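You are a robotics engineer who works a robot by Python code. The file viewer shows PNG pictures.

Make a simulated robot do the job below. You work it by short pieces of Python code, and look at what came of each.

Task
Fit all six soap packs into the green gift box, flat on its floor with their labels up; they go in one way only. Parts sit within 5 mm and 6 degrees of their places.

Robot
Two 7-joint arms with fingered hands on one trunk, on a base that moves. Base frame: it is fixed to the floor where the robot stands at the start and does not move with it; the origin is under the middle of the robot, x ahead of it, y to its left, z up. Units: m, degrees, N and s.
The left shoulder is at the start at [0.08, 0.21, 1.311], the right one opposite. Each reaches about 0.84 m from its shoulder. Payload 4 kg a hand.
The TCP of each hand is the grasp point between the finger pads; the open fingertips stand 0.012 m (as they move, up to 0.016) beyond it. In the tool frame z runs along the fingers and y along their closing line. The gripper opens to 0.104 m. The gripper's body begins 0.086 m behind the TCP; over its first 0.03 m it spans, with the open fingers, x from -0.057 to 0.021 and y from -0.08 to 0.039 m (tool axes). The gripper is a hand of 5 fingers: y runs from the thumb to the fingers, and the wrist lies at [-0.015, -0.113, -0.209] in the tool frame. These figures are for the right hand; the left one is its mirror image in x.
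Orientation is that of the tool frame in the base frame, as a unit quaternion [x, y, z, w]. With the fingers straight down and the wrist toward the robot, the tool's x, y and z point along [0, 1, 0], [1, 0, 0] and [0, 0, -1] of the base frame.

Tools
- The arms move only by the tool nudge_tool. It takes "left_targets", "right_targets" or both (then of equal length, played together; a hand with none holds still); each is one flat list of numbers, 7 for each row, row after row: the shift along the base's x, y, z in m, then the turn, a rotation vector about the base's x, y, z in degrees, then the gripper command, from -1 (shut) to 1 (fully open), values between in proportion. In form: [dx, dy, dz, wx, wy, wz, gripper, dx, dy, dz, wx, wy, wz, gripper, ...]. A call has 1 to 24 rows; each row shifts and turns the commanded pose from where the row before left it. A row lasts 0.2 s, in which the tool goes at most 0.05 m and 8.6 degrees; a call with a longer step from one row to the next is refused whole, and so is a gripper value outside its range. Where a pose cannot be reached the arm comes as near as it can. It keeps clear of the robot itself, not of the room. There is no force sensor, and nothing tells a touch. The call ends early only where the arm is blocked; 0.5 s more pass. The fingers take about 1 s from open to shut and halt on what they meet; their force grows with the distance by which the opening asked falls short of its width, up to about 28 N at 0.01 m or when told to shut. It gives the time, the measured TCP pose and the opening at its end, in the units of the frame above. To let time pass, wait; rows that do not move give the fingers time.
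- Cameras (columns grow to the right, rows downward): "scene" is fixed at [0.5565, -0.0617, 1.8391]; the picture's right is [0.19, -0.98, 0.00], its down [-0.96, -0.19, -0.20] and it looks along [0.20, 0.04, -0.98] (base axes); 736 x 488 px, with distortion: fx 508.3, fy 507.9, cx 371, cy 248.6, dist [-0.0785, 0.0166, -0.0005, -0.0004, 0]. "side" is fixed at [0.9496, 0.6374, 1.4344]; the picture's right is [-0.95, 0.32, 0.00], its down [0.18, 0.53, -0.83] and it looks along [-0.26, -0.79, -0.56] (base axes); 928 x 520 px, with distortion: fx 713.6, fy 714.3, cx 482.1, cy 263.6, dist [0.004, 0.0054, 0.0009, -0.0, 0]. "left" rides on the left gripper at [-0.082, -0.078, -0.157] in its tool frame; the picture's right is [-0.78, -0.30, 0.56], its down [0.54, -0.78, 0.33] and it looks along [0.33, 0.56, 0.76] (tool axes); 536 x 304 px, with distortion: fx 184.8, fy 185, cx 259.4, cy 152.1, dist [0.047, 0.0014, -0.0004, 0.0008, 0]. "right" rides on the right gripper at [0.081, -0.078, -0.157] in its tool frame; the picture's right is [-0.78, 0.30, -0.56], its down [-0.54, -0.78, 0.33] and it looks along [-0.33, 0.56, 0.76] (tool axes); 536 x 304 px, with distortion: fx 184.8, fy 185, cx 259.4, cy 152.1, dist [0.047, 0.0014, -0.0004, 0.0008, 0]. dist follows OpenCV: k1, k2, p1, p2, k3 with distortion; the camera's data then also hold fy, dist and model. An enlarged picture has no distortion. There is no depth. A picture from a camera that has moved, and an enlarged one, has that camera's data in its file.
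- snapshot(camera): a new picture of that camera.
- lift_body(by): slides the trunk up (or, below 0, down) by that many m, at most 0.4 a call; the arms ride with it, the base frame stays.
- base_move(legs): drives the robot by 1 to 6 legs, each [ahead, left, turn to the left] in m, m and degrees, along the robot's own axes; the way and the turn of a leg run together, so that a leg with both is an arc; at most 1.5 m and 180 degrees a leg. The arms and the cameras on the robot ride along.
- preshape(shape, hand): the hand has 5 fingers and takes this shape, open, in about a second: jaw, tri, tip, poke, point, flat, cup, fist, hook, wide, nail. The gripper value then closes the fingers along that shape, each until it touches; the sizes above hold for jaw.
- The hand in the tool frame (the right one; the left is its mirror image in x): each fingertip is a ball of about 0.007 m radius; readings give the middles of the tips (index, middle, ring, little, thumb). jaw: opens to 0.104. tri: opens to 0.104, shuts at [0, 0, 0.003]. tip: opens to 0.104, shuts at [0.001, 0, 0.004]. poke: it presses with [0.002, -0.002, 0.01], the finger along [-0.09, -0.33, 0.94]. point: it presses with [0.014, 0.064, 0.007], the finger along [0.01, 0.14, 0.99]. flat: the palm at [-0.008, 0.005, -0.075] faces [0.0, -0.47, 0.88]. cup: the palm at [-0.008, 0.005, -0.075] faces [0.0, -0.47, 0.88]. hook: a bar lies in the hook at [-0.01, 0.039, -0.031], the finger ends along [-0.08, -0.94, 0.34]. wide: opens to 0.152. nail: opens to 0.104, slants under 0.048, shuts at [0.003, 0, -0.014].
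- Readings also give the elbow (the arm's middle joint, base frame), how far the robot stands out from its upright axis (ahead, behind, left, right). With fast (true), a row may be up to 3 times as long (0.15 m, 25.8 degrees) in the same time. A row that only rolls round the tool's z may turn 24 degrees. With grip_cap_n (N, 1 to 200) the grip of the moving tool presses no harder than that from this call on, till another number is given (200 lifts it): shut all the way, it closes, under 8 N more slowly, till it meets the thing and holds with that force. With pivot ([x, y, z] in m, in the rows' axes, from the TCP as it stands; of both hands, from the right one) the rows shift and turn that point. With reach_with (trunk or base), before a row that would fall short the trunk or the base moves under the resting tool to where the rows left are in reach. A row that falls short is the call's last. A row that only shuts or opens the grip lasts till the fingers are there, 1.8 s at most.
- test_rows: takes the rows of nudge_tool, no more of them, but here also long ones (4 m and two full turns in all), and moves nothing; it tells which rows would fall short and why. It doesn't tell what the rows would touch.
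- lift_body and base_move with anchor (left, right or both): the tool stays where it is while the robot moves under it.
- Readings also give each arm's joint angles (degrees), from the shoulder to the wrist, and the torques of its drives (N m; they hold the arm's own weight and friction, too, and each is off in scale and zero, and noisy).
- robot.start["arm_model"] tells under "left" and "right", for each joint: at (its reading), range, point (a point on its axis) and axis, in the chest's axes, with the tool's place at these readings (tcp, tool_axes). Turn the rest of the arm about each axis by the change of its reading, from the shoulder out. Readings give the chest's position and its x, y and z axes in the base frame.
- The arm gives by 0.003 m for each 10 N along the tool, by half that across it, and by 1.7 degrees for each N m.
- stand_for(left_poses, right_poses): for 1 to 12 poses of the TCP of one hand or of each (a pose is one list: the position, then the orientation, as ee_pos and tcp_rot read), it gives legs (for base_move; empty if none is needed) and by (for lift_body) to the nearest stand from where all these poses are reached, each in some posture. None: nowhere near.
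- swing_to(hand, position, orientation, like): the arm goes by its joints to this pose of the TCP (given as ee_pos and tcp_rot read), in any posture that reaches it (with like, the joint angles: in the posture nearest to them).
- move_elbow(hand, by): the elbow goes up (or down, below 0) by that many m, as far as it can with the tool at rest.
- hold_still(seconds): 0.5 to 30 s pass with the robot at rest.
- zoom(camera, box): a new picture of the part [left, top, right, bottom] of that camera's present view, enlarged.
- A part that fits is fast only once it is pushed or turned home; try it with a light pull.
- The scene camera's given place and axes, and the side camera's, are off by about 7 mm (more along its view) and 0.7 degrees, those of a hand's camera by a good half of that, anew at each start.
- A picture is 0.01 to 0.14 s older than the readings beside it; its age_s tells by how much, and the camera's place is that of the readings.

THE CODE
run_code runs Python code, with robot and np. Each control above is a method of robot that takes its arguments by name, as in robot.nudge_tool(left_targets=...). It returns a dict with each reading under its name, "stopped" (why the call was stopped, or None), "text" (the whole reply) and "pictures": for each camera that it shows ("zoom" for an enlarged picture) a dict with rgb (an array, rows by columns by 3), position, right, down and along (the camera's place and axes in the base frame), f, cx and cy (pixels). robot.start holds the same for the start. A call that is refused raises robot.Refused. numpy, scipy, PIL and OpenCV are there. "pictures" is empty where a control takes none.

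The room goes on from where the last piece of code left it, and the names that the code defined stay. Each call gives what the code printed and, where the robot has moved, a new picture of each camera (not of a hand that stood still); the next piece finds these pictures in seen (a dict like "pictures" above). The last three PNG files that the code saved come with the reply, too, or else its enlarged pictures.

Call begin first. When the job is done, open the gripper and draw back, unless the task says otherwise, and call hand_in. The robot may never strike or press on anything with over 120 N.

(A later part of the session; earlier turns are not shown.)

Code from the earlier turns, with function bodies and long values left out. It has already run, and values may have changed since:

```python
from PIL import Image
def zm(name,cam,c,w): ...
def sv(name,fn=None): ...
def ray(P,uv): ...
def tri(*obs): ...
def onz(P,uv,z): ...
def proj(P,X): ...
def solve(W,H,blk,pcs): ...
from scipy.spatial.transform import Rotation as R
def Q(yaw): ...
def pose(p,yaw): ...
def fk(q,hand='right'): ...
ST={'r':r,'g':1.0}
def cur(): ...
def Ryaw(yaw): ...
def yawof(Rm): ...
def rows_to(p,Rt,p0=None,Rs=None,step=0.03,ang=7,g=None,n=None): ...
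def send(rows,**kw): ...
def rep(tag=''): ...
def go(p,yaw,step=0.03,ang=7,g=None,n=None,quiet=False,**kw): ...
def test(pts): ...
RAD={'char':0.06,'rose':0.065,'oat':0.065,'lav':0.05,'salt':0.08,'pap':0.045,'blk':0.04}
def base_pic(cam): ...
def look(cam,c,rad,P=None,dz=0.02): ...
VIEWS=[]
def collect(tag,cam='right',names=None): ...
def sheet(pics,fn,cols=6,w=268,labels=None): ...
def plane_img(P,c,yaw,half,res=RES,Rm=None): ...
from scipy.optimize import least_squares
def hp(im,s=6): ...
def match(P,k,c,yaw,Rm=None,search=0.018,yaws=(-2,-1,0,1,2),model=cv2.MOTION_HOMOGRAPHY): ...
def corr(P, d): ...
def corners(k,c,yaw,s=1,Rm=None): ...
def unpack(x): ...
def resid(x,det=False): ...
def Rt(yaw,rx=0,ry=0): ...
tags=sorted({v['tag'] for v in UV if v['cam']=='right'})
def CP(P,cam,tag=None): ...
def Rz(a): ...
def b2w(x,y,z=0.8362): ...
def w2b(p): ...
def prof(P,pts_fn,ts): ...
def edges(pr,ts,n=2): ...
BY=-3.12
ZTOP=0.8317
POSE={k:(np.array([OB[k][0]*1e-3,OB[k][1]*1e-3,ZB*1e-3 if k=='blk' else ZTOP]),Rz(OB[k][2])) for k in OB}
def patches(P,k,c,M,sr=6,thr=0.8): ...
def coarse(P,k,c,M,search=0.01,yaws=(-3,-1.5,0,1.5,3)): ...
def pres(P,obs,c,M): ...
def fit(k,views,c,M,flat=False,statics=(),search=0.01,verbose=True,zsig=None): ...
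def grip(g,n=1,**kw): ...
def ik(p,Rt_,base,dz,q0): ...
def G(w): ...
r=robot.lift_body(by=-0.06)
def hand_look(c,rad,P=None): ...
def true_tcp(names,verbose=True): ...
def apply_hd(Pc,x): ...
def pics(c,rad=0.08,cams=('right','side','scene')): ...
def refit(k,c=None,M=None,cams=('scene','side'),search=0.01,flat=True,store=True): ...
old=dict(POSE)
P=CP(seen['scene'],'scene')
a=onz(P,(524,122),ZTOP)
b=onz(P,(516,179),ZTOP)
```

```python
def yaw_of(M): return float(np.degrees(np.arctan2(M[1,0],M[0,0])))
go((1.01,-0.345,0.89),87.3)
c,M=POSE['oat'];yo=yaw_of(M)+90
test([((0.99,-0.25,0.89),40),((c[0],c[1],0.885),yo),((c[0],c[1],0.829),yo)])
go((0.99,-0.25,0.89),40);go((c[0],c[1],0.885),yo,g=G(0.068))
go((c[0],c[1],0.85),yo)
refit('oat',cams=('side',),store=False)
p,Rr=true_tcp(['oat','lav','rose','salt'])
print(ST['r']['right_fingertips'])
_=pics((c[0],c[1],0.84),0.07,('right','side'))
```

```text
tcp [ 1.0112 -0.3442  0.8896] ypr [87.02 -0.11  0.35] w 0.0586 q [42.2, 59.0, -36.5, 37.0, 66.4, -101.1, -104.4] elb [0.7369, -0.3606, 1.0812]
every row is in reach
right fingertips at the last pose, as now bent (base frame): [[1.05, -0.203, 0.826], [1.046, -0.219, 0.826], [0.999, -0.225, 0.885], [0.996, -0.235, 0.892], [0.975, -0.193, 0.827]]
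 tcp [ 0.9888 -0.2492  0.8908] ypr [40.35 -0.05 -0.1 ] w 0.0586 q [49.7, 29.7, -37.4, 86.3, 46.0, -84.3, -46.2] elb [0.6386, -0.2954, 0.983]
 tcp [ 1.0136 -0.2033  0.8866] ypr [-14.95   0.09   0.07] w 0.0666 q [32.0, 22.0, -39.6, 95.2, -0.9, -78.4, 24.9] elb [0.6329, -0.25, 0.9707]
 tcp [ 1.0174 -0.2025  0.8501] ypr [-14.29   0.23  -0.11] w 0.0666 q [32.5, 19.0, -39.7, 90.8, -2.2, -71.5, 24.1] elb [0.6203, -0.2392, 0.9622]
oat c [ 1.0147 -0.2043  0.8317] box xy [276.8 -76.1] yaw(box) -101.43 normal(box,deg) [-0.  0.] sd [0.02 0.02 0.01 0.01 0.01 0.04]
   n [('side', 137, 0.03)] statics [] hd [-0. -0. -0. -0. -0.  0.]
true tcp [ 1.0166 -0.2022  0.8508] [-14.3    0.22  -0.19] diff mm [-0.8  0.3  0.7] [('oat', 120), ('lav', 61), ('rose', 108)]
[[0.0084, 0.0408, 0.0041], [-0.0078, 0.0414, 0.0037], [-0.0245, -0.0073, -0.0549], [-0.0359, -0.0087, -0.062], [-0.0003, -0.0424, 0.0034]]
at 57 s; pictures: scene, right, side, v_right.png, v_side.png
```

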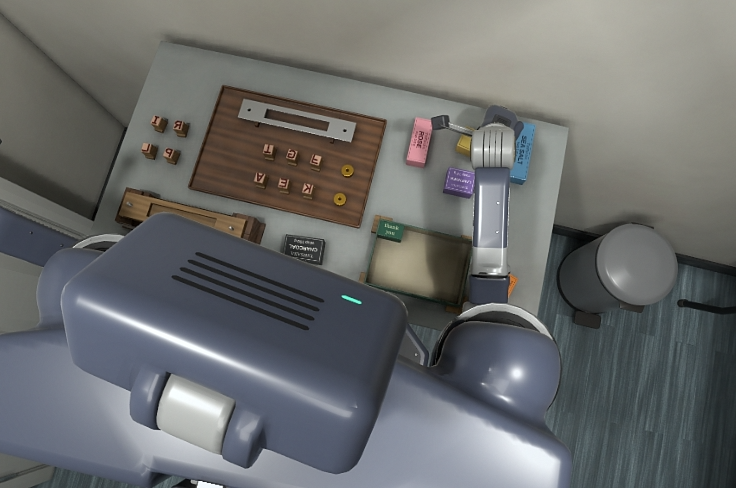

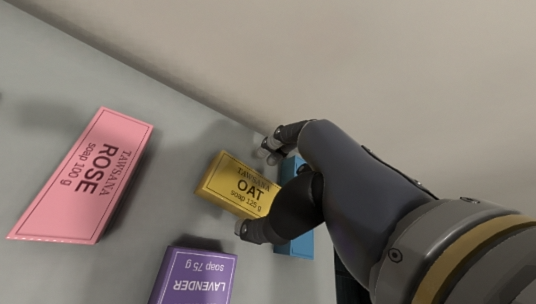

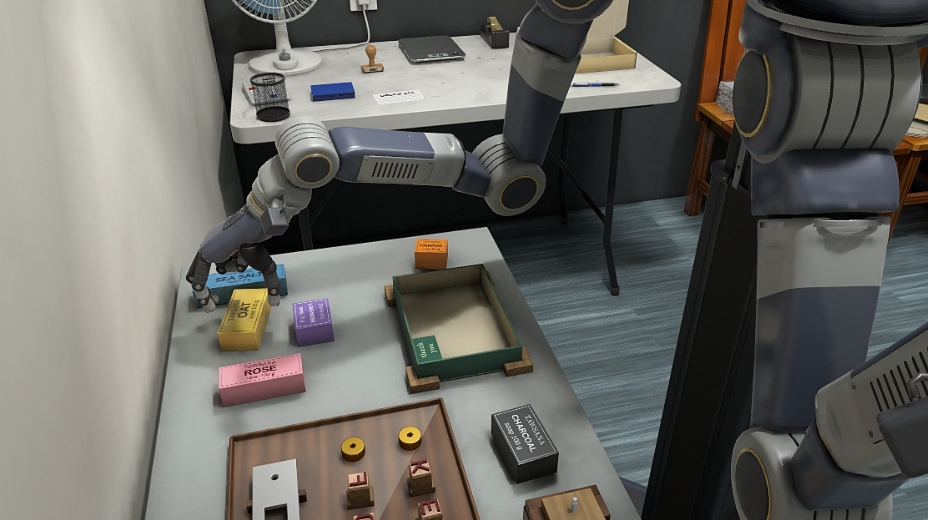

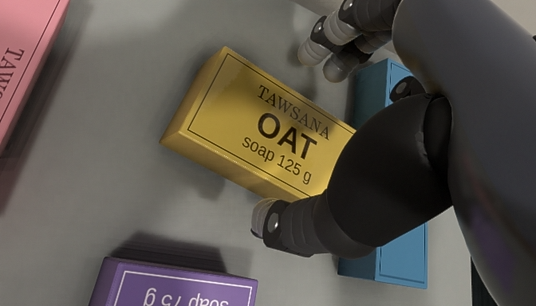

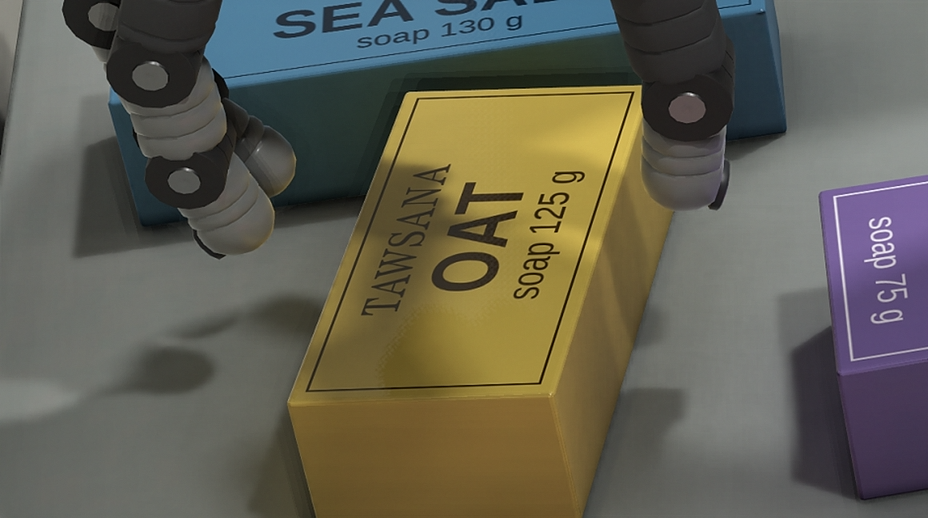

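```python
from PIL import ImageDraw
def rel(d,w=(0,0,0),step=0.01,g=None,n=None,**kw):
    d=np.array(d,float);w=np.array(w,float);g=ST['g'] if g is None else g
    n=n or int(max(1,np.ceil(np.linalg.norm(d)/step),np.ceil(np.linalg.norm(w)/4)))
    return send([[*(d/n),*(w/n),g]]*n,**kw)
def tips(p,Rr): return p+Rr.apply(np.array(ST['r']['right_fingertips']))
def overlay(P,fn,balls=(),lines=(),scale=1):
    im=Image.fromarray(P['rgb'])
    if scale!=1: im=im.resize((int(im.width*scale),int(im.height*scale)),Image.BICUBIC)
    d=ImageDraw.Draw(im)
    for b in balls:
        u,v=(proj(P,b)[0]+0.5)*scale-0.5;rr=0.007*P['f']/((b-P['position'])@P['along'])*scale;d.ellipse([u-rr,v-rr,u+rr,v+rr],outline=(255,0,0))
    for L,col in lines:
        d.line([tuple(x) for x in (proj(P,np.array(L))+0.5)*scale-0.5],fill=col)
    im.save(fn)
rel(np.array([c[0],c[1],0.8292])-p,(0,-0.2,-0.2),step=0.008)
p,Rr=true_tcp(['oat','lav','rose'])
V=pics((c[0],c[1],0.835),0.06,('right','side'))
T=tips(p,Rr)[[0,1,4]];print(T)
overlay(V['side'],'v_side.png',T);overlay(V['right'],'v_right.png',tips(*cur())[[0,1,4]],scale=1.7)
```

```text
true tcp [ 1.0093 -0.2077  0.8289] [-14.29   0.22  -0.19] diff mm [-1.3 -0.3  0.7] [('oat', 118), ('lav', 61), ('rose', 108)]
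[[ 1.0509 -0.2096  0.8246]
 [ 1.0475 -0.2255  0.825 ]
 [ 0.9681 -0.1975  0.8256]]
at 58 s; pictures: scene, right, side, v_side.png, v_right.png
```

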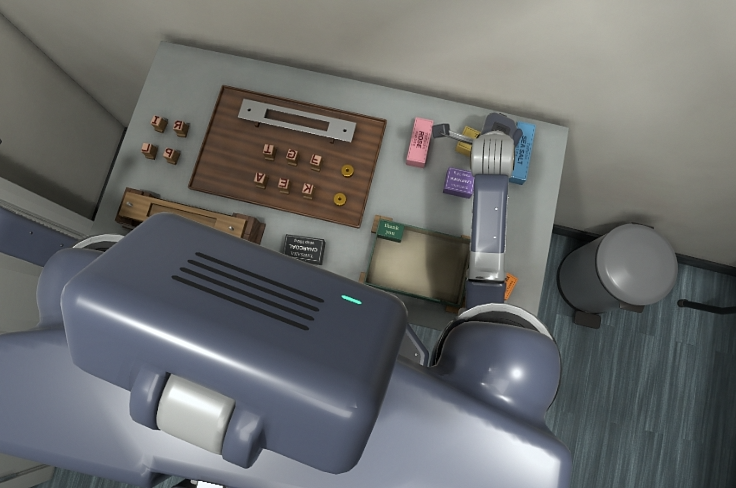

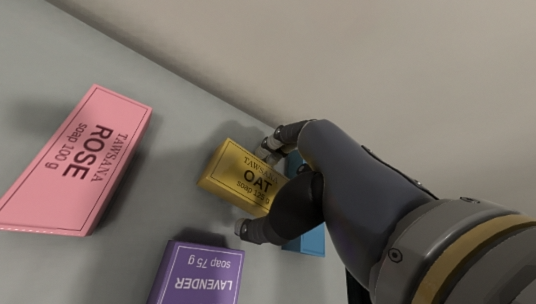

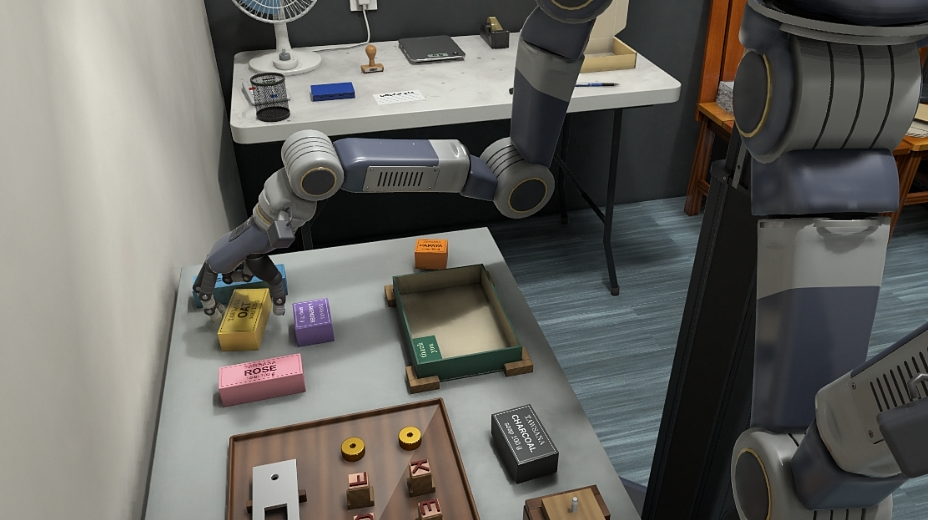

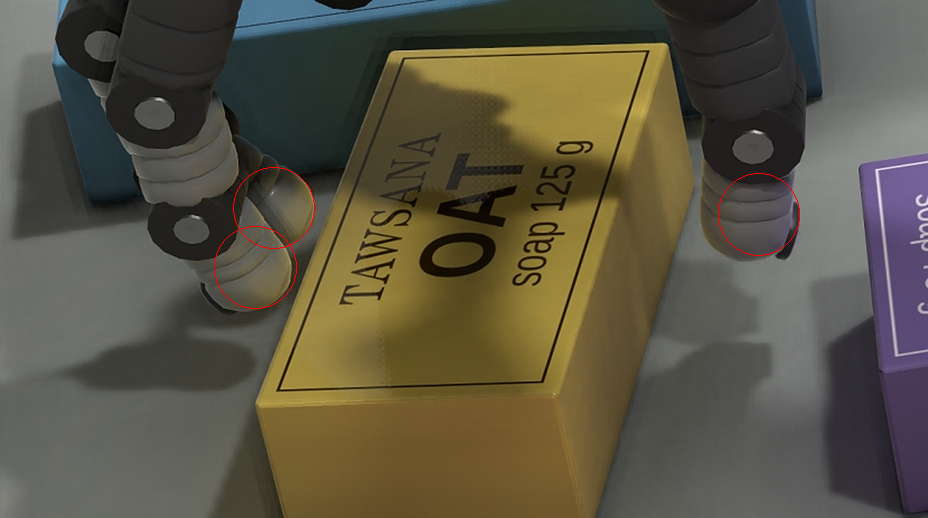

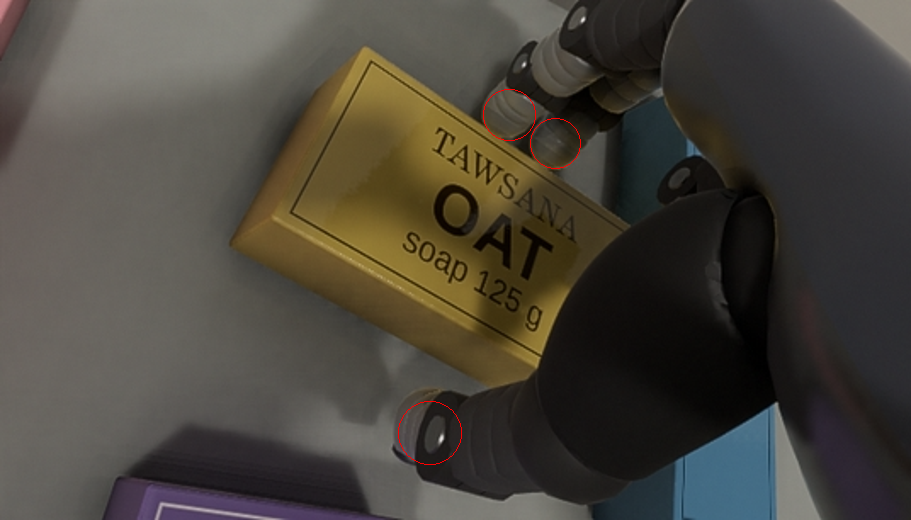

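```python
def step_test(d,names,**kw):
    p0,R0_=true_tcp(names,False);m0=cur()[0];t0=ST['r']['clock'];rel(np.array(d)*1e-3,**kw);p1,R1=true_tcp(names,False);r=ST['r']
    print('cmd',d,'true',np.round((p1-p0)*1e3,1),'read',np.round((cur()[0]-m0)*1e3,1),'at',p1,'ypr',np.round(yawof(R1),2),'chest',r['chest position'],'dt',round(r['clock']-t0,1))
N=['oat','lav','rose']
step_test([0,0,0],N,n=3)
step_test([0,0,25],N)
step_test([0,0,0],N,n=3)
for d in ([3,0,0],[3,0,0],[-1,0,0],[-1,0,0],[0,3,0],[0,1,0],[0,-1,0],[0,0,10],[0,0,-10],[0,0,-3]):
    step_test(d,N)
```

```text
cmd [0, 0, 0] true [-0.   0.1 -0.4] read [-0.1  0.3 -0.5] at [ 1.0093 -0.2076  0.8284] ypr [-14.29   0.21  -0.21] chest [0.479, 0.025, 1.2498] dt 0.7
cmd [0, 0, 25] true [ 2.4  0.3 24.8] read [ 1.8 -0.4 25.8] at [ 1.0117 -0.2073  0.8532] ypr [-14.28   0.25  -0.13] chest [0.4791, 0.0249, 1.2498] dt 1.0
cmd [0, 0, 0] true [-0.   0.   0.1] read [0. 0. 0.] at [ 1.0116 -0.2073  0.8534] ypr [-14.29   0.24  -0.12] chest [0.4791, 0.025, 1.2498] dt 0.7
cmd [3, 0, 0] true [1.2 1.1 0.4] read [1.5 0.  0. ] at [ 1.0128 -0.2062  0.8538] ypr [-14.26   0.31  -0.08] chest [0.4792, 0.0248, 1.2496] dt 0.5
cmd [3, 0, 0] true [ 4.   0.8 -0.6] read [4.7 2.2 0.2] at [ 1.0168 -0.2054  0.8532] ypr [-14.24   0.25  -0.16] chest [0.4792, 0.0249, 1.2496] dt 0.5
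cmd [-1, 0, 0] true [-1.4 -1.1  1. ] read [-2.2 -0.9 -0.3] at [ 1.0154 -0.2065  0.8542] ypr [-14.34   0.24  -0.21] chest [0.4791, 0.025, 1.2496] dt 0.6
cmd [-1, 0, 0] true [-0. -0. -0.] read [0. 0. 0.] at [ 1.0154 -0.2065  0.8541] ypr [-14.34   0.26  -0.2 ] chest [0.4791, 0.0249, 1.2496] dt 0.3
cmd [0, 3, 0] true [-1.   2.8 -1.4] read [-0.6  2.3 -0.9] at [ 1.0144 -0.2036  0.8527] ypr [-14.31   0.22  -0.16] chest [0.4791, 0.025, 1.2496] dt 0.6
cmd [0, 1, 0] true [1.8 0.  0.9] read [1.1 1.4 1. ] at [ 1.0162 -0.2036  0.8537] ypr [-14.43   0.11  -0.21] chest [0.4792, 0.025, 1.2496] dt 0.7
cmd [0, -1, 0] true [-0.4 -0.1  0.2] read [-0.3 -0.1  0. ] at [ 1.0158 -0.2037  0.8539] ypr [-14.42   0.14  -0.2 ] chest [0.4791, 0.025, 1.2496] dt 0.2
cmd [0, 0, 10] true [-0.1  3.   8.2] read [0.  1.2 8.8] at [ 1.0157 -0.2007  0.8621] ypr [-14.33   0.22  -0.17] chest [0.4791, 0.025, 1.2496] dt 0.8
cmd [0, 0, -10] true [-2.  -1.3 -7.8] read [-1.7 -0.6 -7.1] at [ 1.0137 -0.202   0.8543] ypr [-14.34   0.24  -0.14] chest [0.4791, 0.025, 1.2496] dt 0.5
cmd [0, 0, -3] true [ 2.1 -3.8 -2.9] read [ 1.4 -3.6 -3.7] at [ 1.0158 -0.2057  0.8515] ypr [-14.28   0.2   -0.14] chest [0.4791, 0.0249, 1.2496] dt 0.6
at 66 s; pictures: scene, right, side, 334_zoom.png, 335_zoom.png, 336_zoom.png
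```

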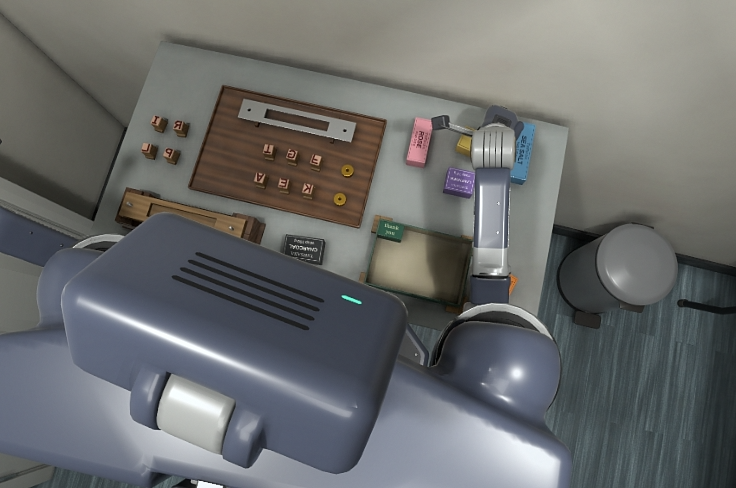

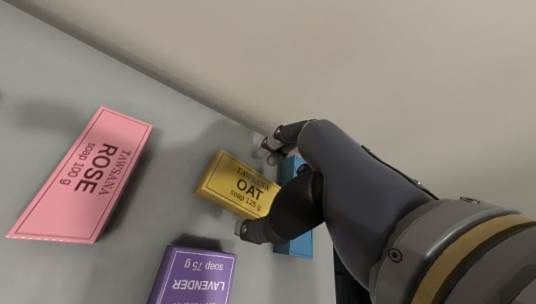

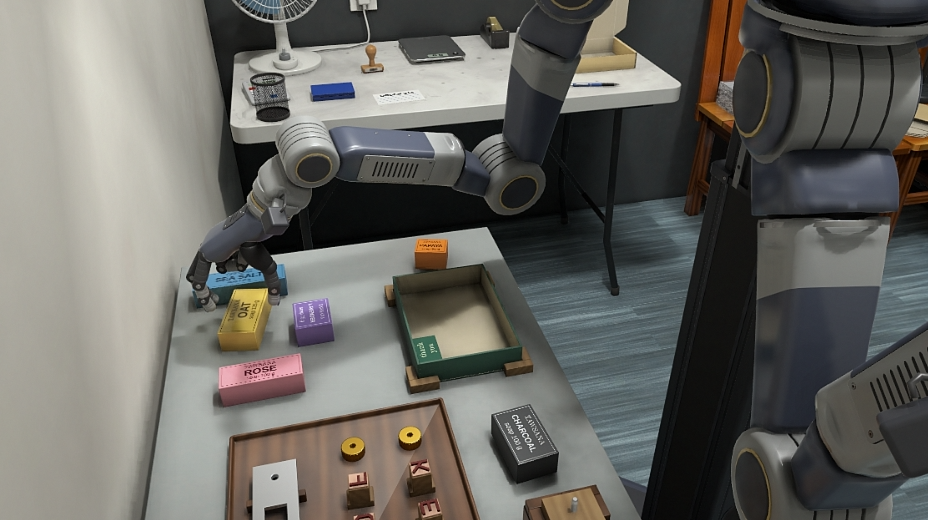

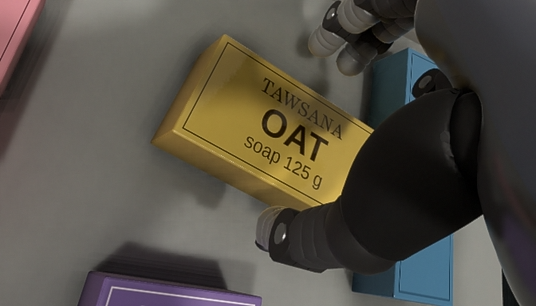

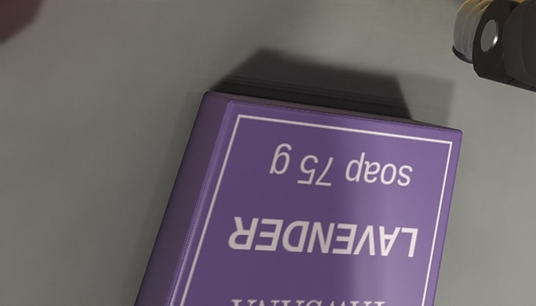

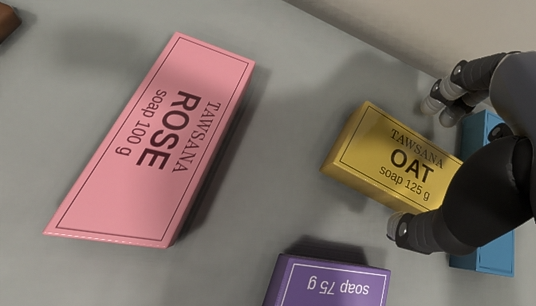

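```python
def lift(by):
    r=robot.lift_body(by=float(by));ST['r']=r
    if r['stopped']: print('STOPPED',r['stopped'])
    return r
def lift_test(by,names):
    p0,_=true_tcp(names,False);t0=ST['r']['clock'];lift(by);p1,R1=true_tcp(names,False);r=ST['r']
    print('lift',by,'true',np.round((p1-p0)*1e3,1),'at',p1,'ypr',np.round(yawof(R1),2),'chest',r['chest position'],'dt',round(r['clock']-t0,1))
    return p1
lift_test(0.01,N);lift_test(-0.01,N);lift_test(-0.003,N);p=lift_test(-0.012,N);p=lift_test(0.8295-p[2],N)
V=pics((c[0],c[1],0.835),0.06,('right','side'))
```

```text
lift 0.01 true [-1.9  2.9  7.9] at [ 1.0139 -0.2028  0.8594] ypr [-14.25   0.25  -0.13] chest [0.4787, 0.0247, 1.2581] dt 0.6
lift -0.01 true [ 0.2  0.7 -9.3] at [ 1.0141 -0.2022  0.8501] ypr [-14.39  -0.25  -0.37] chest [0.4782, 0.025, 1.2519] dt 0.9
lift -0.003 true [ 0.9 -1.6 -4.1] at [ 1.015  -0.2038  0.846 ] ypr [-14.46  -0.21  -0.34] chest [0.4796, 0.0246, 1.2492] dt 0.6
lift -0.012 true [ -0.7  -0.  -10.4] at [ 1.0143 -0.2038  0.8356] ypr [-14.41  -0.16  -0.36] chest [0.4793, 0.0254, 1.2394] dt 0.9
lift -0.006084587740473046 true [-0.5  0.1 -6.1] at [ 1.0138 -0.2037  0.8294] ypr [-14.3   -0.1   -0.29] chest [0.4788, 0.0255, 1.2292] dt 0.8
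at 69 s; pictures: scene, right, left, side, v_right.png, v_side.png
```

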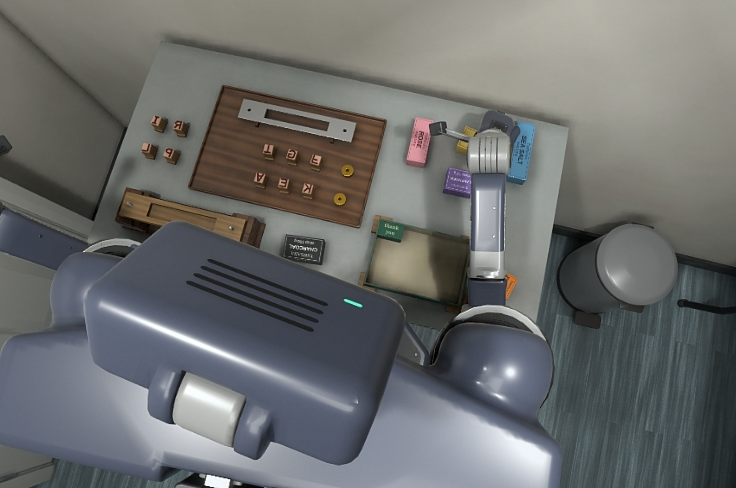

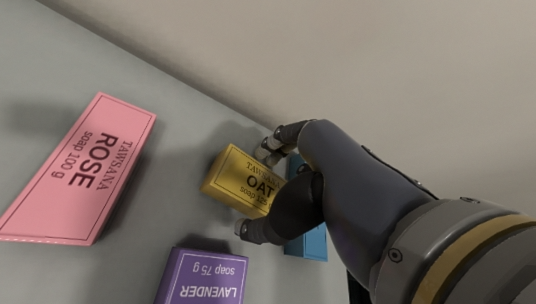

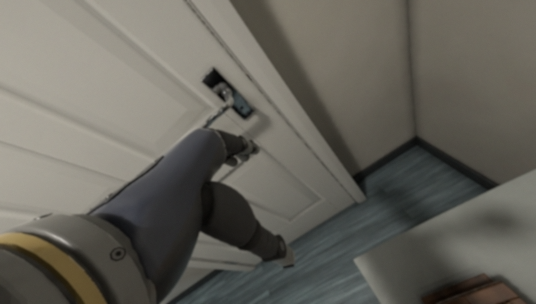

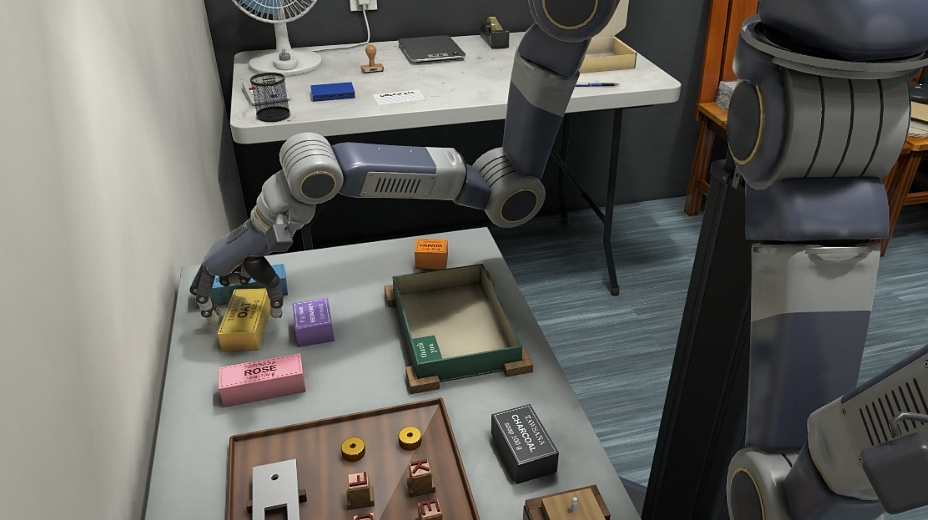

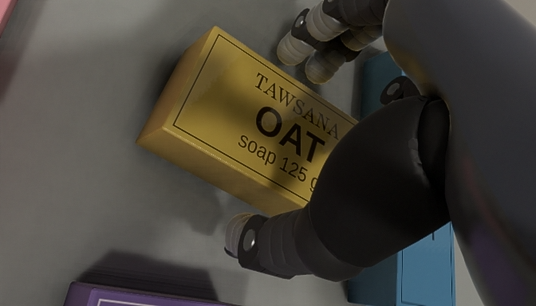

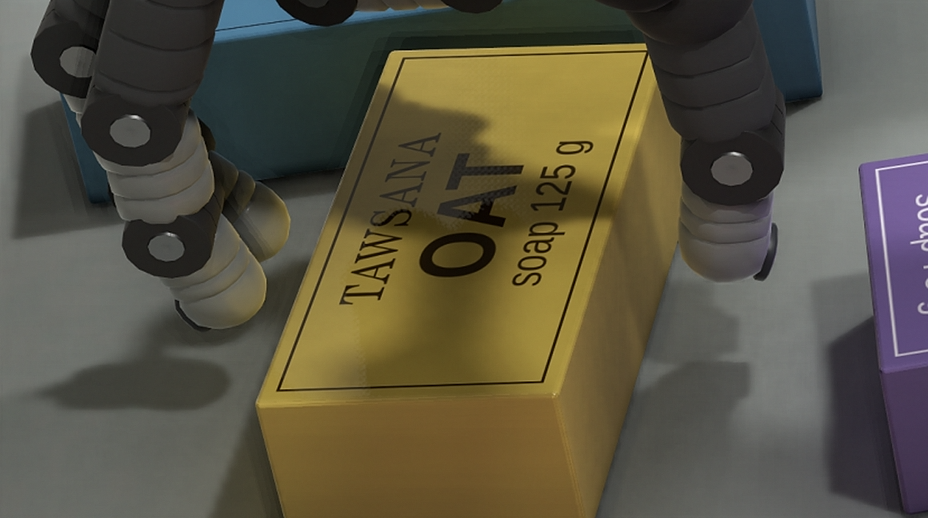

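```python
def hold(t=0.5):
    ST['r']=robot.hold_still(seconds=t)
hold(0.7);p,Rr=true_tcp(N);print(ST['r']['chest position'])
if abs(p[2]-0.8295)>0.0012:
    lift(0.8295-p[2]);hold(0.7);p,Rr=true_tcp(N);print(ST['r']['chest position'])
r=grip(G(0.054));r=grip(-1,grip_cap_n=12);print(r['right_gripper_width'],r['right_fingertips']);hold()
def held(k,c=None,M=None,statics=(),search=0.008,cams=('right','side','scene'),save=True):
    """measure the held pack; the guess comes from the last in-hand pose"""
    p,Rr=cur()
    if c is None: c=p+Rr.apply(ST['inh'][0]);M=Rr.as_matrix()@ST['inh'][1]
    P0=base_pic('right');vs=[]
    for cam in cams:
        z=look(cam,c,RAD[k],P0 if cam=='right' else None)
        if z is not None: vs.append((cam,CP(z,cam)))
    st=[(n,hand_look(POSE[n][0],RAD[n],P0)) for n in statics];st=[s for s in st if s[1] is not None]
    c,M,hd=fit(k,vs,c,M,statics=st,search=search)
    p,Rr=apply_hd(CP(P0,'right'),hd)
    ST['inh']=(Rr.inv().apply(c-p),Rr.as_matrix().T@M);ST['true']=(p,Rr);ST['pack']=(c,M);ST['vs']=[(cam,corr(P,hd) if cam=='right' else P) for cam,P in vs]
    print('   in hand',np.round(ST['inh'][0]*1e3,1),'tilt',np.round(ST['inh'][1][:2,2]*57.3,1),'tcp',p,np.round(yawof(Rr),1))
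    if save:
        for cam,P in ST['vs']: Image.fromarray(P['rgb']).save('v_%s.png'%cam)
    return c,M
_=held('oat',*POSE['oat'],statics=('rose','lav'),cams=('right','side'))
```

```text
true tcp [ 1.0143 -0.2041  0.8299] [-14.5   -0.26  -0.42] diff mm [-0.8 -0.9  0.3] [('oat', 113), ('lav', 59), ('rose', 108)]
[0.4787, 0.0254, 1.2292]
0.0442 [[0.0087, 0.0288, 0.0032], [-0.0087, 0.0287, 0.003], [-0.0251, -0.0065, -0.0606], [-0.0358, -0.0074, -0.0662], [-0.0006, -0.0296, 0.0029]]
oat c [ 1.0142 -0.204   0.8319] box xy [276.3 -75.9] yaw(box) -101.47 normal(box,deg) [-0. -0.] sd [0.02 0.06 0.05 0.03 0.06 0.04]
   n [('right', 108, 0.01), ('side', 130, 0.02)] statics [108, 59] hd [ 0.25  0.71 -0.15 -0.07  0.19  0.02]
   in hand [ 0.3 -1.5 -4.1] tilt [-0.5  0.3] tcp [ 1.0156 -0.2047  0.8277] [-14.3  -0.3  -0.5]
at 73 s; pictures: scene, right, side, v_right.png, v_side.png
```

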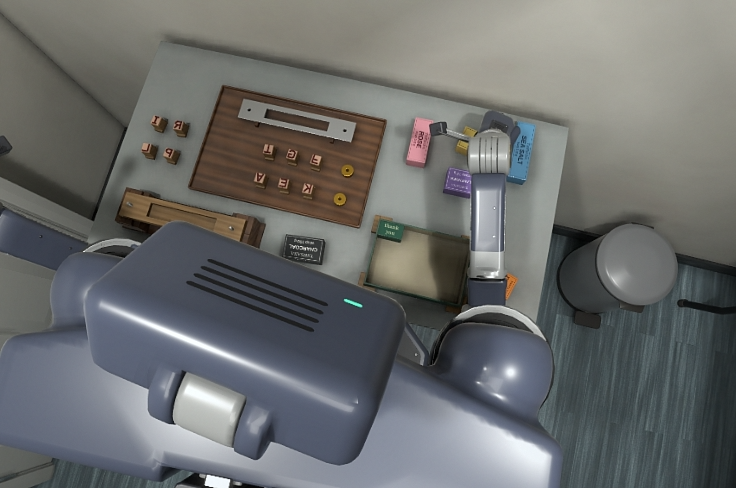

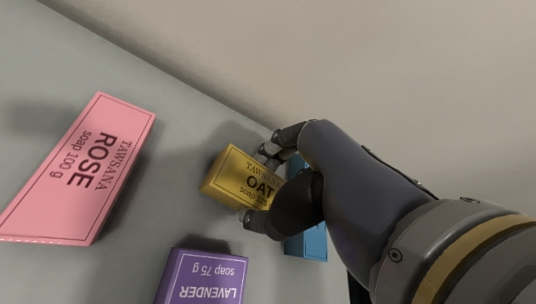

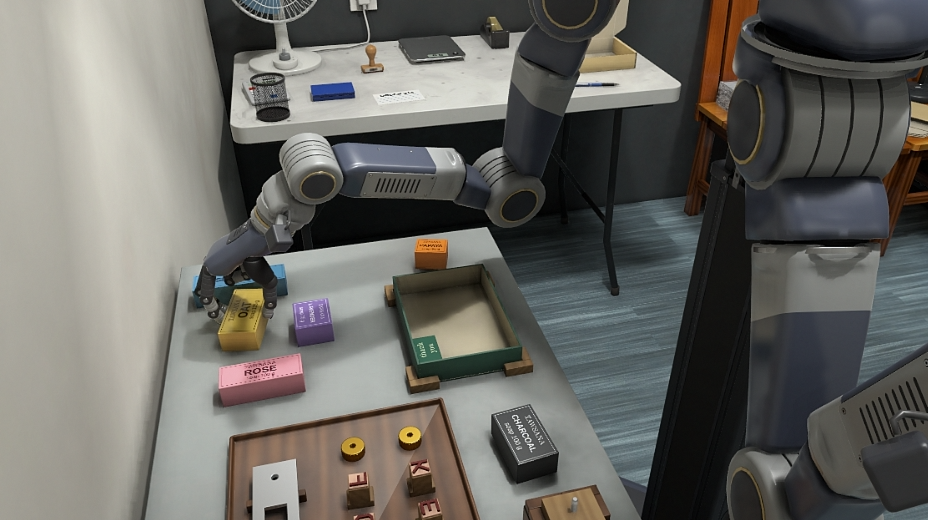

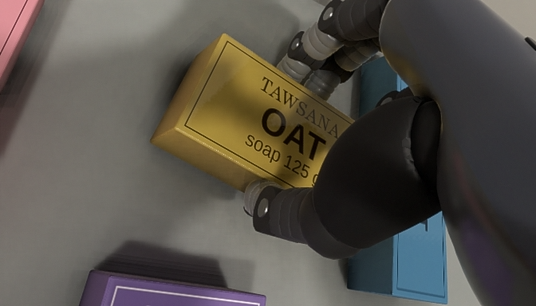

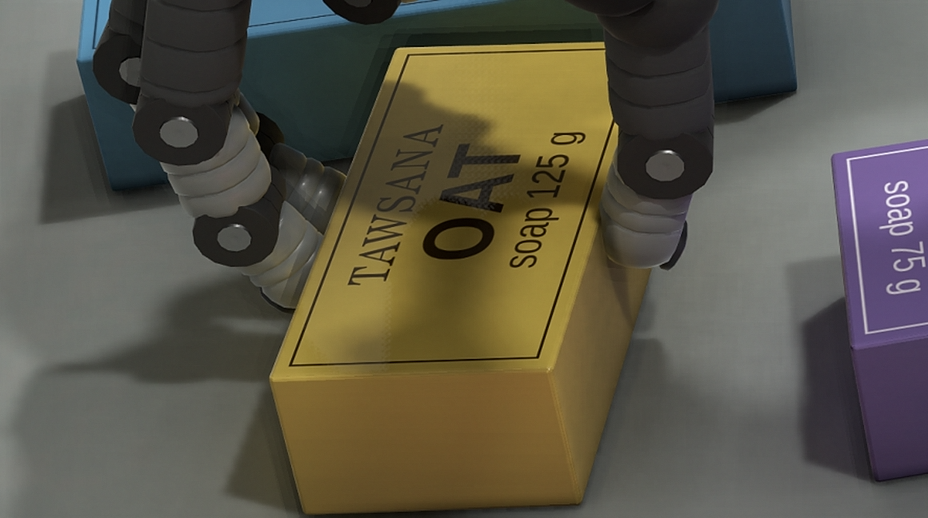

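```python
rel([0,0,0.015],step=0.005);hold(1.0)
_=held('oat',statics=('rose','lav'),cams=('right','side'))
print(ST['r']['right_gripper_width'],ST['r']['right_fingertips'])
hold(3.0)
_=held('oat',statics=('rose','lav'),cams=('right','side'))
```

```text
oat c [ 1.0141 -0.2039  0.8471] box xy [276.1 -75.8] yaw(box) -101.54 normal(box,deg) [0.2 0.7] sd [0.02 0.06 0.05 0.03 0.06 0.04]
   n [('right', 107, 0.02), ('side', 130, 0.02)] statics [108, 60] hd [-0.17  1.58 -0.77  0.01  0.06 -0.08]
   in hand [-0.3 -1.  -2.4] tilt [0.2 0.5] tcp [ 1.0151 -0.2039  0.8447] [-14.2  -0.4  -0.5]
0.044 [[0.0087, 0.0288, 0.0032], [-0.0087, 0.0287, 0.003], [-0.0246, -0.0052, -0.065], [-0.0366, -0.0057, -0.0707], [-0.0006, -0.0296, 0.0029]]
oat c [ 1.0141 -0.204   0.8468] box xy [276.2 -75.9] yaw(box) -101.44 normal(box,deg) [ 0.4 -1. ] sd [0.02 0.06 0.05 0.03 0.06 0.04]
   n [('right', 108, 0.02), ('side', 130, 0.02)] statics [108, 60] hd [-0.18  1.57 -0.76  0.    0.04 -0.08]
   in hand [-0.4 -0.8 -2.1] tilt [-1.4  0.9] tcp [ 1.0151 -0.2039  0.8447] [-14.2  -0.4  -0.5]
at 78 s; pictures: scene, right, side, v_right.png, v_side.png
```

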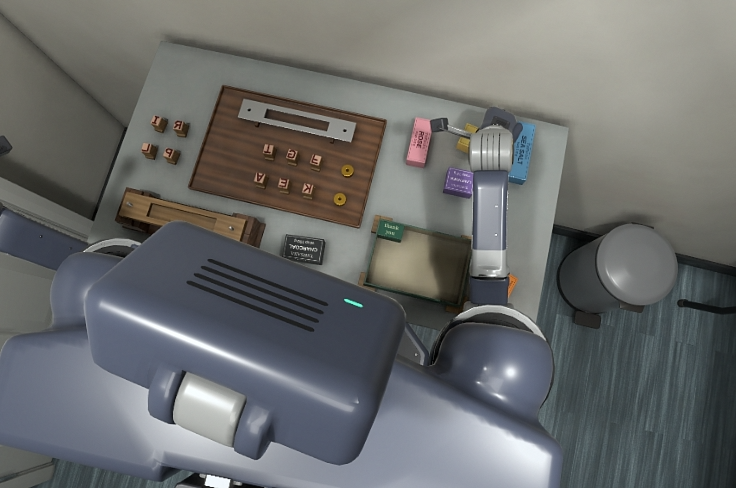

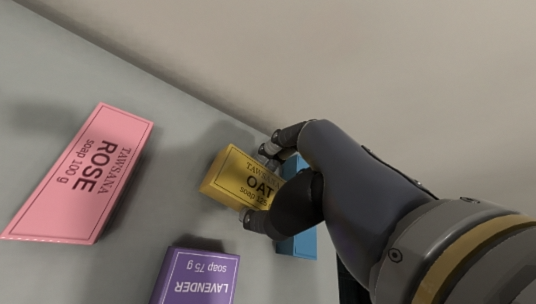

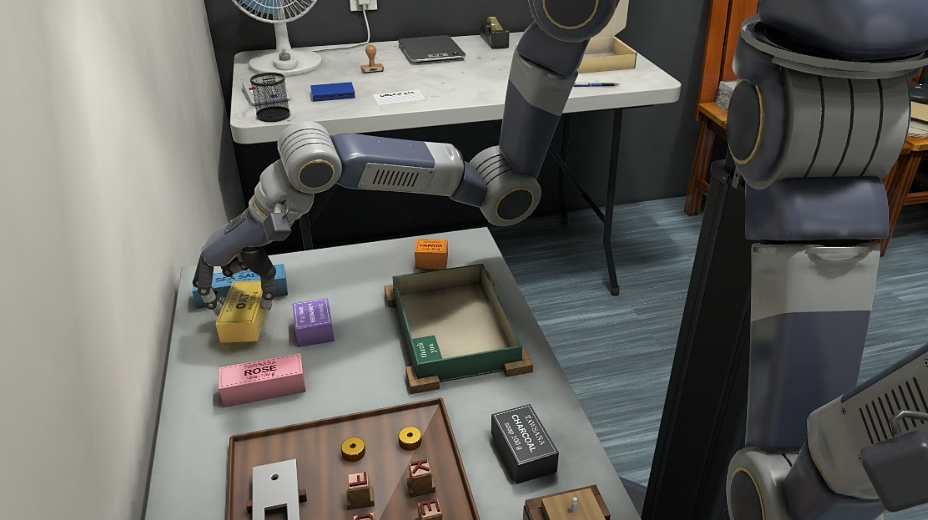

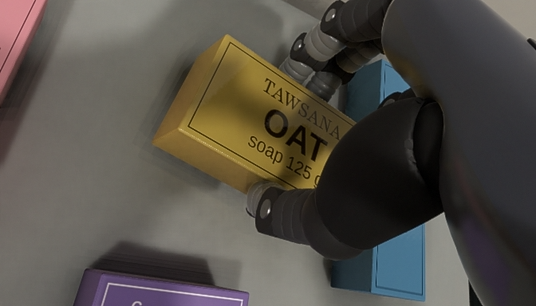

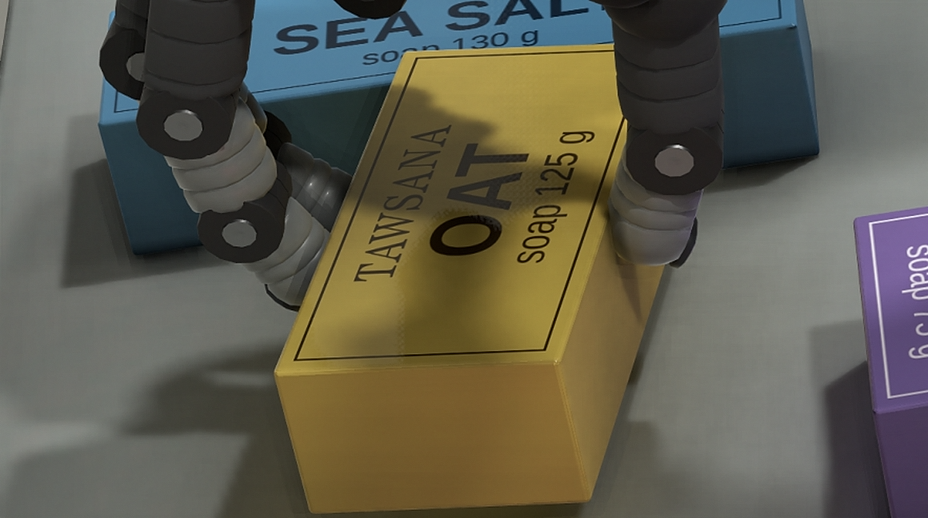

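```python
rel([0,0,-0.009],step=0.005,grip_cap_n=25);hold(0.5)
print(ST['r']['clock'],ST['r']['right_gripper_width'],ST['r']['right_fingertips'])
_=held('oat',statics=('rose','lav'),cams=('right','side'))
for i in range(2):
    hold(2.0);print(ST['r']['clock'],ST['r']['right_gripper_width'],ST['r']['right_fingertips'])
    _=held('oat',statics=('rose','lav'),cams=('right','side'))
```

```text
79.3 0.0393 [[0.0077, 0.0281, 0.0037], [-0.0085, 0.0291, 0.0042], [-0.025, -0.0035, -0.0649], [-0.0366, -0.0057, -0.0707], [-0.0003, -0.029, 0.0027]]
oat c [ 1.0143 -0.2047  0.8368] box xy [276.4 -76.6] yaw(box) -100.55 normal(box,deg) [-0.1 -0. ] sd [0.02 0.06 0.05 0.03 0.06 0.04]
   n [('right', 108, 0.02), ('side', 129, 0.02)] statics [108, 59] hd [-0.35  2.17  0.82 -0.08  0.05 -0.01]
   in hand [ 0.9 -0.1 -3.2] tilt [-0.5  0.3] tcp [ 1.0143 -0.2056  0.8336] [-14.3  -0.3  -0.5]
81.3 0.0395 [[0.0075, 0.0297, 0.0037], [-0.0085, 0.0291, 0.0042], [-0.025, -0.0035, -0.0649], [-0.0366, -0.0057, -0.0707], [-0.0001, -0.0282, 0.0028]]
oat c [ 1.0147 -0.2043  0.8369] box xy [276.7 -76.2] yaw(box) -101.65 normal(box,deg) [ 0. -0.] sd [0.02 0.06 0.05 0.03 0.06 0.04]
   n [('right', 108, 0.02), ('side', 128, 0.02)] statics [108, 59] hd [-0.45  2.24  0.88 -0.07  0.08 -0.01]
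   in hand [ 1.4  0.1 -3.4] tilt [-0.5  0.4] tcp [ 1.0143 -0.2057  0.8336] [-14.3  -0.4  -0.5]
83.3 0.0395 [[0.0075, 0.0297, 0.0037], [-0.0085, 0.0291, 0.0042], [-0.025, -0.0035, -0.0649], [-0.0366, -0.0057, -0.0707], [-0.0001, -0.0282, 0.0028]]
oat c [ 1.0147 -0.2043  0.8369] box xy [276.8 -76.1] yaw(box) -101.66 normal(box,deg) [0. 0.] sd [0.02 0.06 0.05 0.03 0.06 0.04]
   n [('right', 109, 0.02), ('side', 128, 0.02)] statics [108, 59] hd [-0.43  2.22  0.9  -0.08  0.07 -0.  ]
   in hand [ 1.4  0.1 -3.4] tilt [-0.5  0.4] tcp [ 1.0143 -0.2056  0.8335] [-14.4  -0.4  -0.5]
at 83 s; pictures: scene, right, side, v_right.png, v_side.png
```

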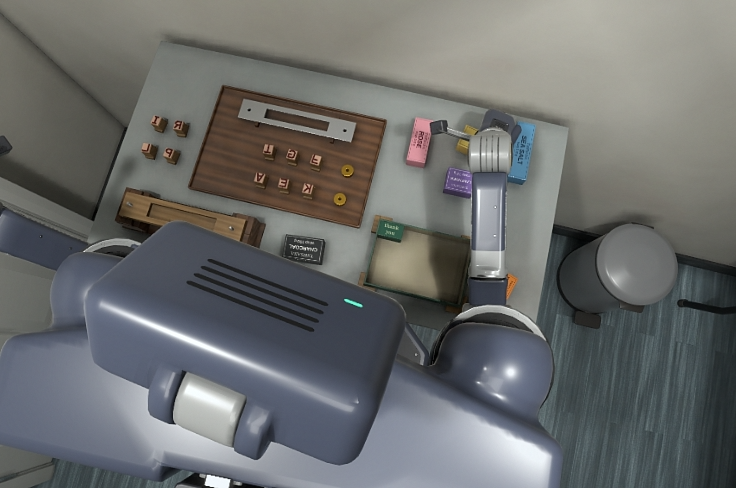

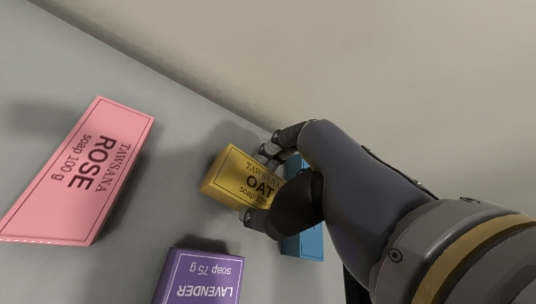

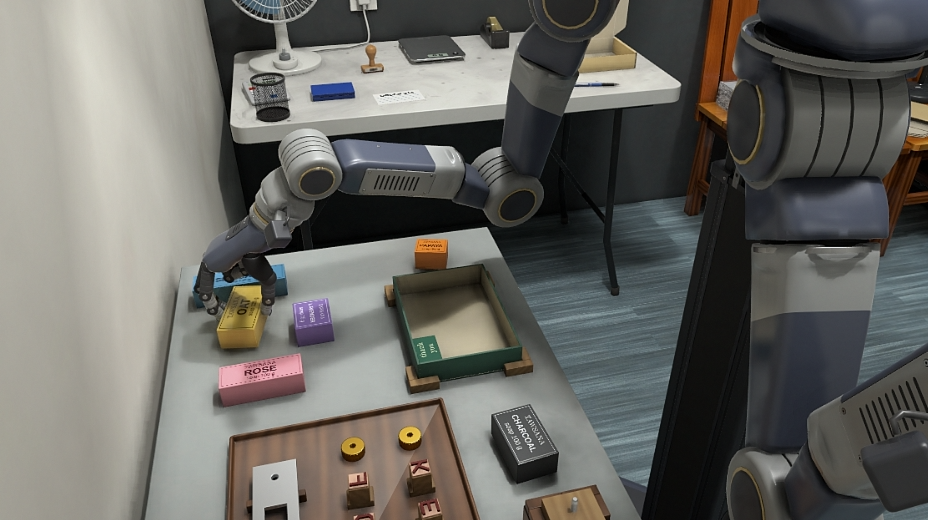

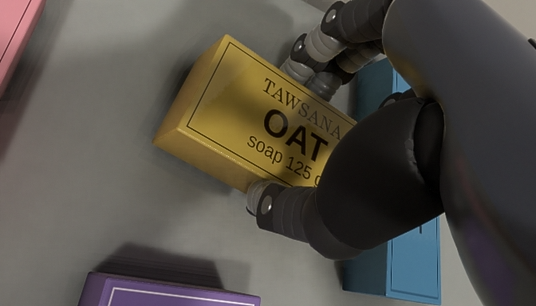

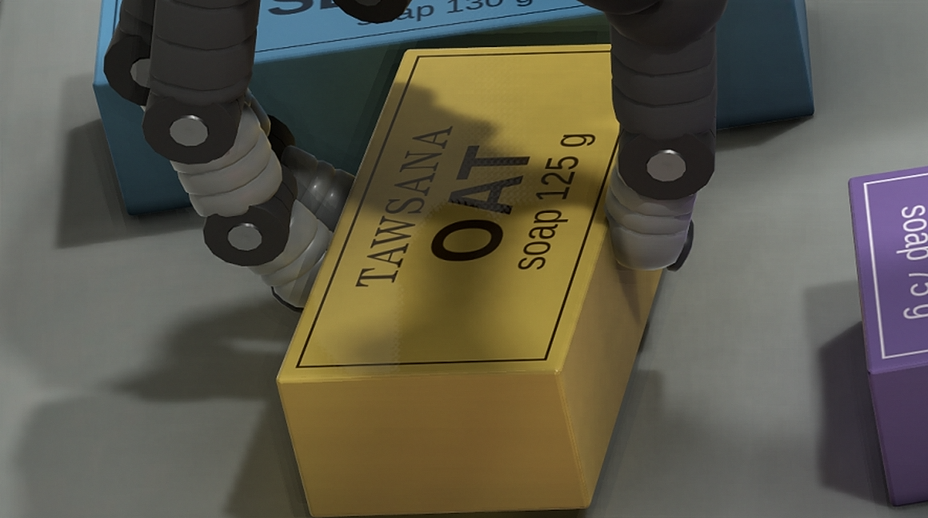

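```python
# fixed camera-in-tool transform, averaged over the calibration views
ps=[];rs=[]
for t in tags:
    v=[v for v in VIEWS if v['tag']==t][0];P=CP(v['P'],'right');p,Rr=v['tcp']
    ps.append(Rr.inv().apply(P['position']-p));rs.append(Rr.inv()*R.from_matrix(np.array([P['right'],P['down'],P['along']]).T))
CT=(np.mean(ps,0),R.concatenate(rs).mean());print(CT[0],np.std(ps,0))
def apply_hd(Pc,x):
    B=corr(Pc,x);Rr=R.from_matrix(np.array([B['right'],B['down'],B['along']]).T)*CT[1].inv()
    return B['position']-Rr.apply(CT[0]),Rr
_=held('oat',statics=('rose','lav'),cams=('right','side'),save=False)
rel([0,0,0.055],step=0.012)
r=robot.base_move(legs=[[-0.18,0,0]]);ST['r']=r;print(r['stopped'],r['robot x, y, heading']);rep()
def tcp_for(cb,yawb,ztop):
    """TCP pose that puts the held pack level at box position cb (mm), yaw in the box frame, top height"""
    Mt=Rz(BY+yawb);Rr=R.from_matrix(Mt@ST['inh'][1].T);c=b2w(cb[0]*1e-3,cb[1]*1e-3,ztop)
    return c-Rr.apply(ST['inh'][0]),Rr
p,Rr=tcp_for((37,-8),-90,0.885);go(p,Rr,step=0.02,ang=4);hold()
_=held('oat',statics=('blk',))
```

```text
[ 0.0839 -0.0783 -0.1614] [0.0009 0.0009 0.0007]
oat c [ 1.0147 -0.2043  0.8369] box xy [276.7 -76.1] yaw(box) -101.66 normal(box,deg) [ 0. -0.] sd [0.02 0.06 0.05 0.03 0.06 0.04]
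   n [('right', 109, 0.02), ('side', 128, 0.02)] statics [108, 59] hd [-0.45  2.25  0.88 -0.07  0.08 -0.  ]
   in hand [-0.4 -0.2 -2.2] tilt [-0.5  0.3] tcp [ 1.015  -0.2039  0.8347] [-14.4  -0.3  -0.4]
None [0.3008, 0.0206, 0.5]
 tcp [ 0.8371 -0.2042  0.8871] ypr [-14.22  -0.38  -0.44] w 0.039 q [31.8, 24.7, -39.7, 97.3, 0.5, -82.1, 24.7] elb [0.4682, -0.2566, 0.9503]
 tcp [ 0.779  -0.1215  0.8834] ypr [-3.   -0.33 -0.32] w 0.0385 q [28.7, 14.0, -45.0, 108.4, -3.5, -83.4, 20.9] elb [0.4264, -0.2261, 0.9369]
oat c [ 0.779  -0.1237  0.8854] box xy [37.  -8.5] yaw(box) -89.26 normal(box,deg) [0.4 0.1] sd [0.02 0.04 0.03 0.03 0.06 0.04]
   n [('right', 105, 0.03), ('side', 136, 0.02), ('scene', 22, 0.06)] statics [26] hd [-0.52 -0.68  0.8  -0.11 -0.03 -0.  ]
   in hand [-1.   0.  -2.1] tilt [-0.2  0.5] tcp [ 0.779  -0.1227  0.8833] [-2.9 -0.1 -0.4]
at 89 s; pictures: scene, right, left, side, v_right.png, v_side.png, v_scene.png
```

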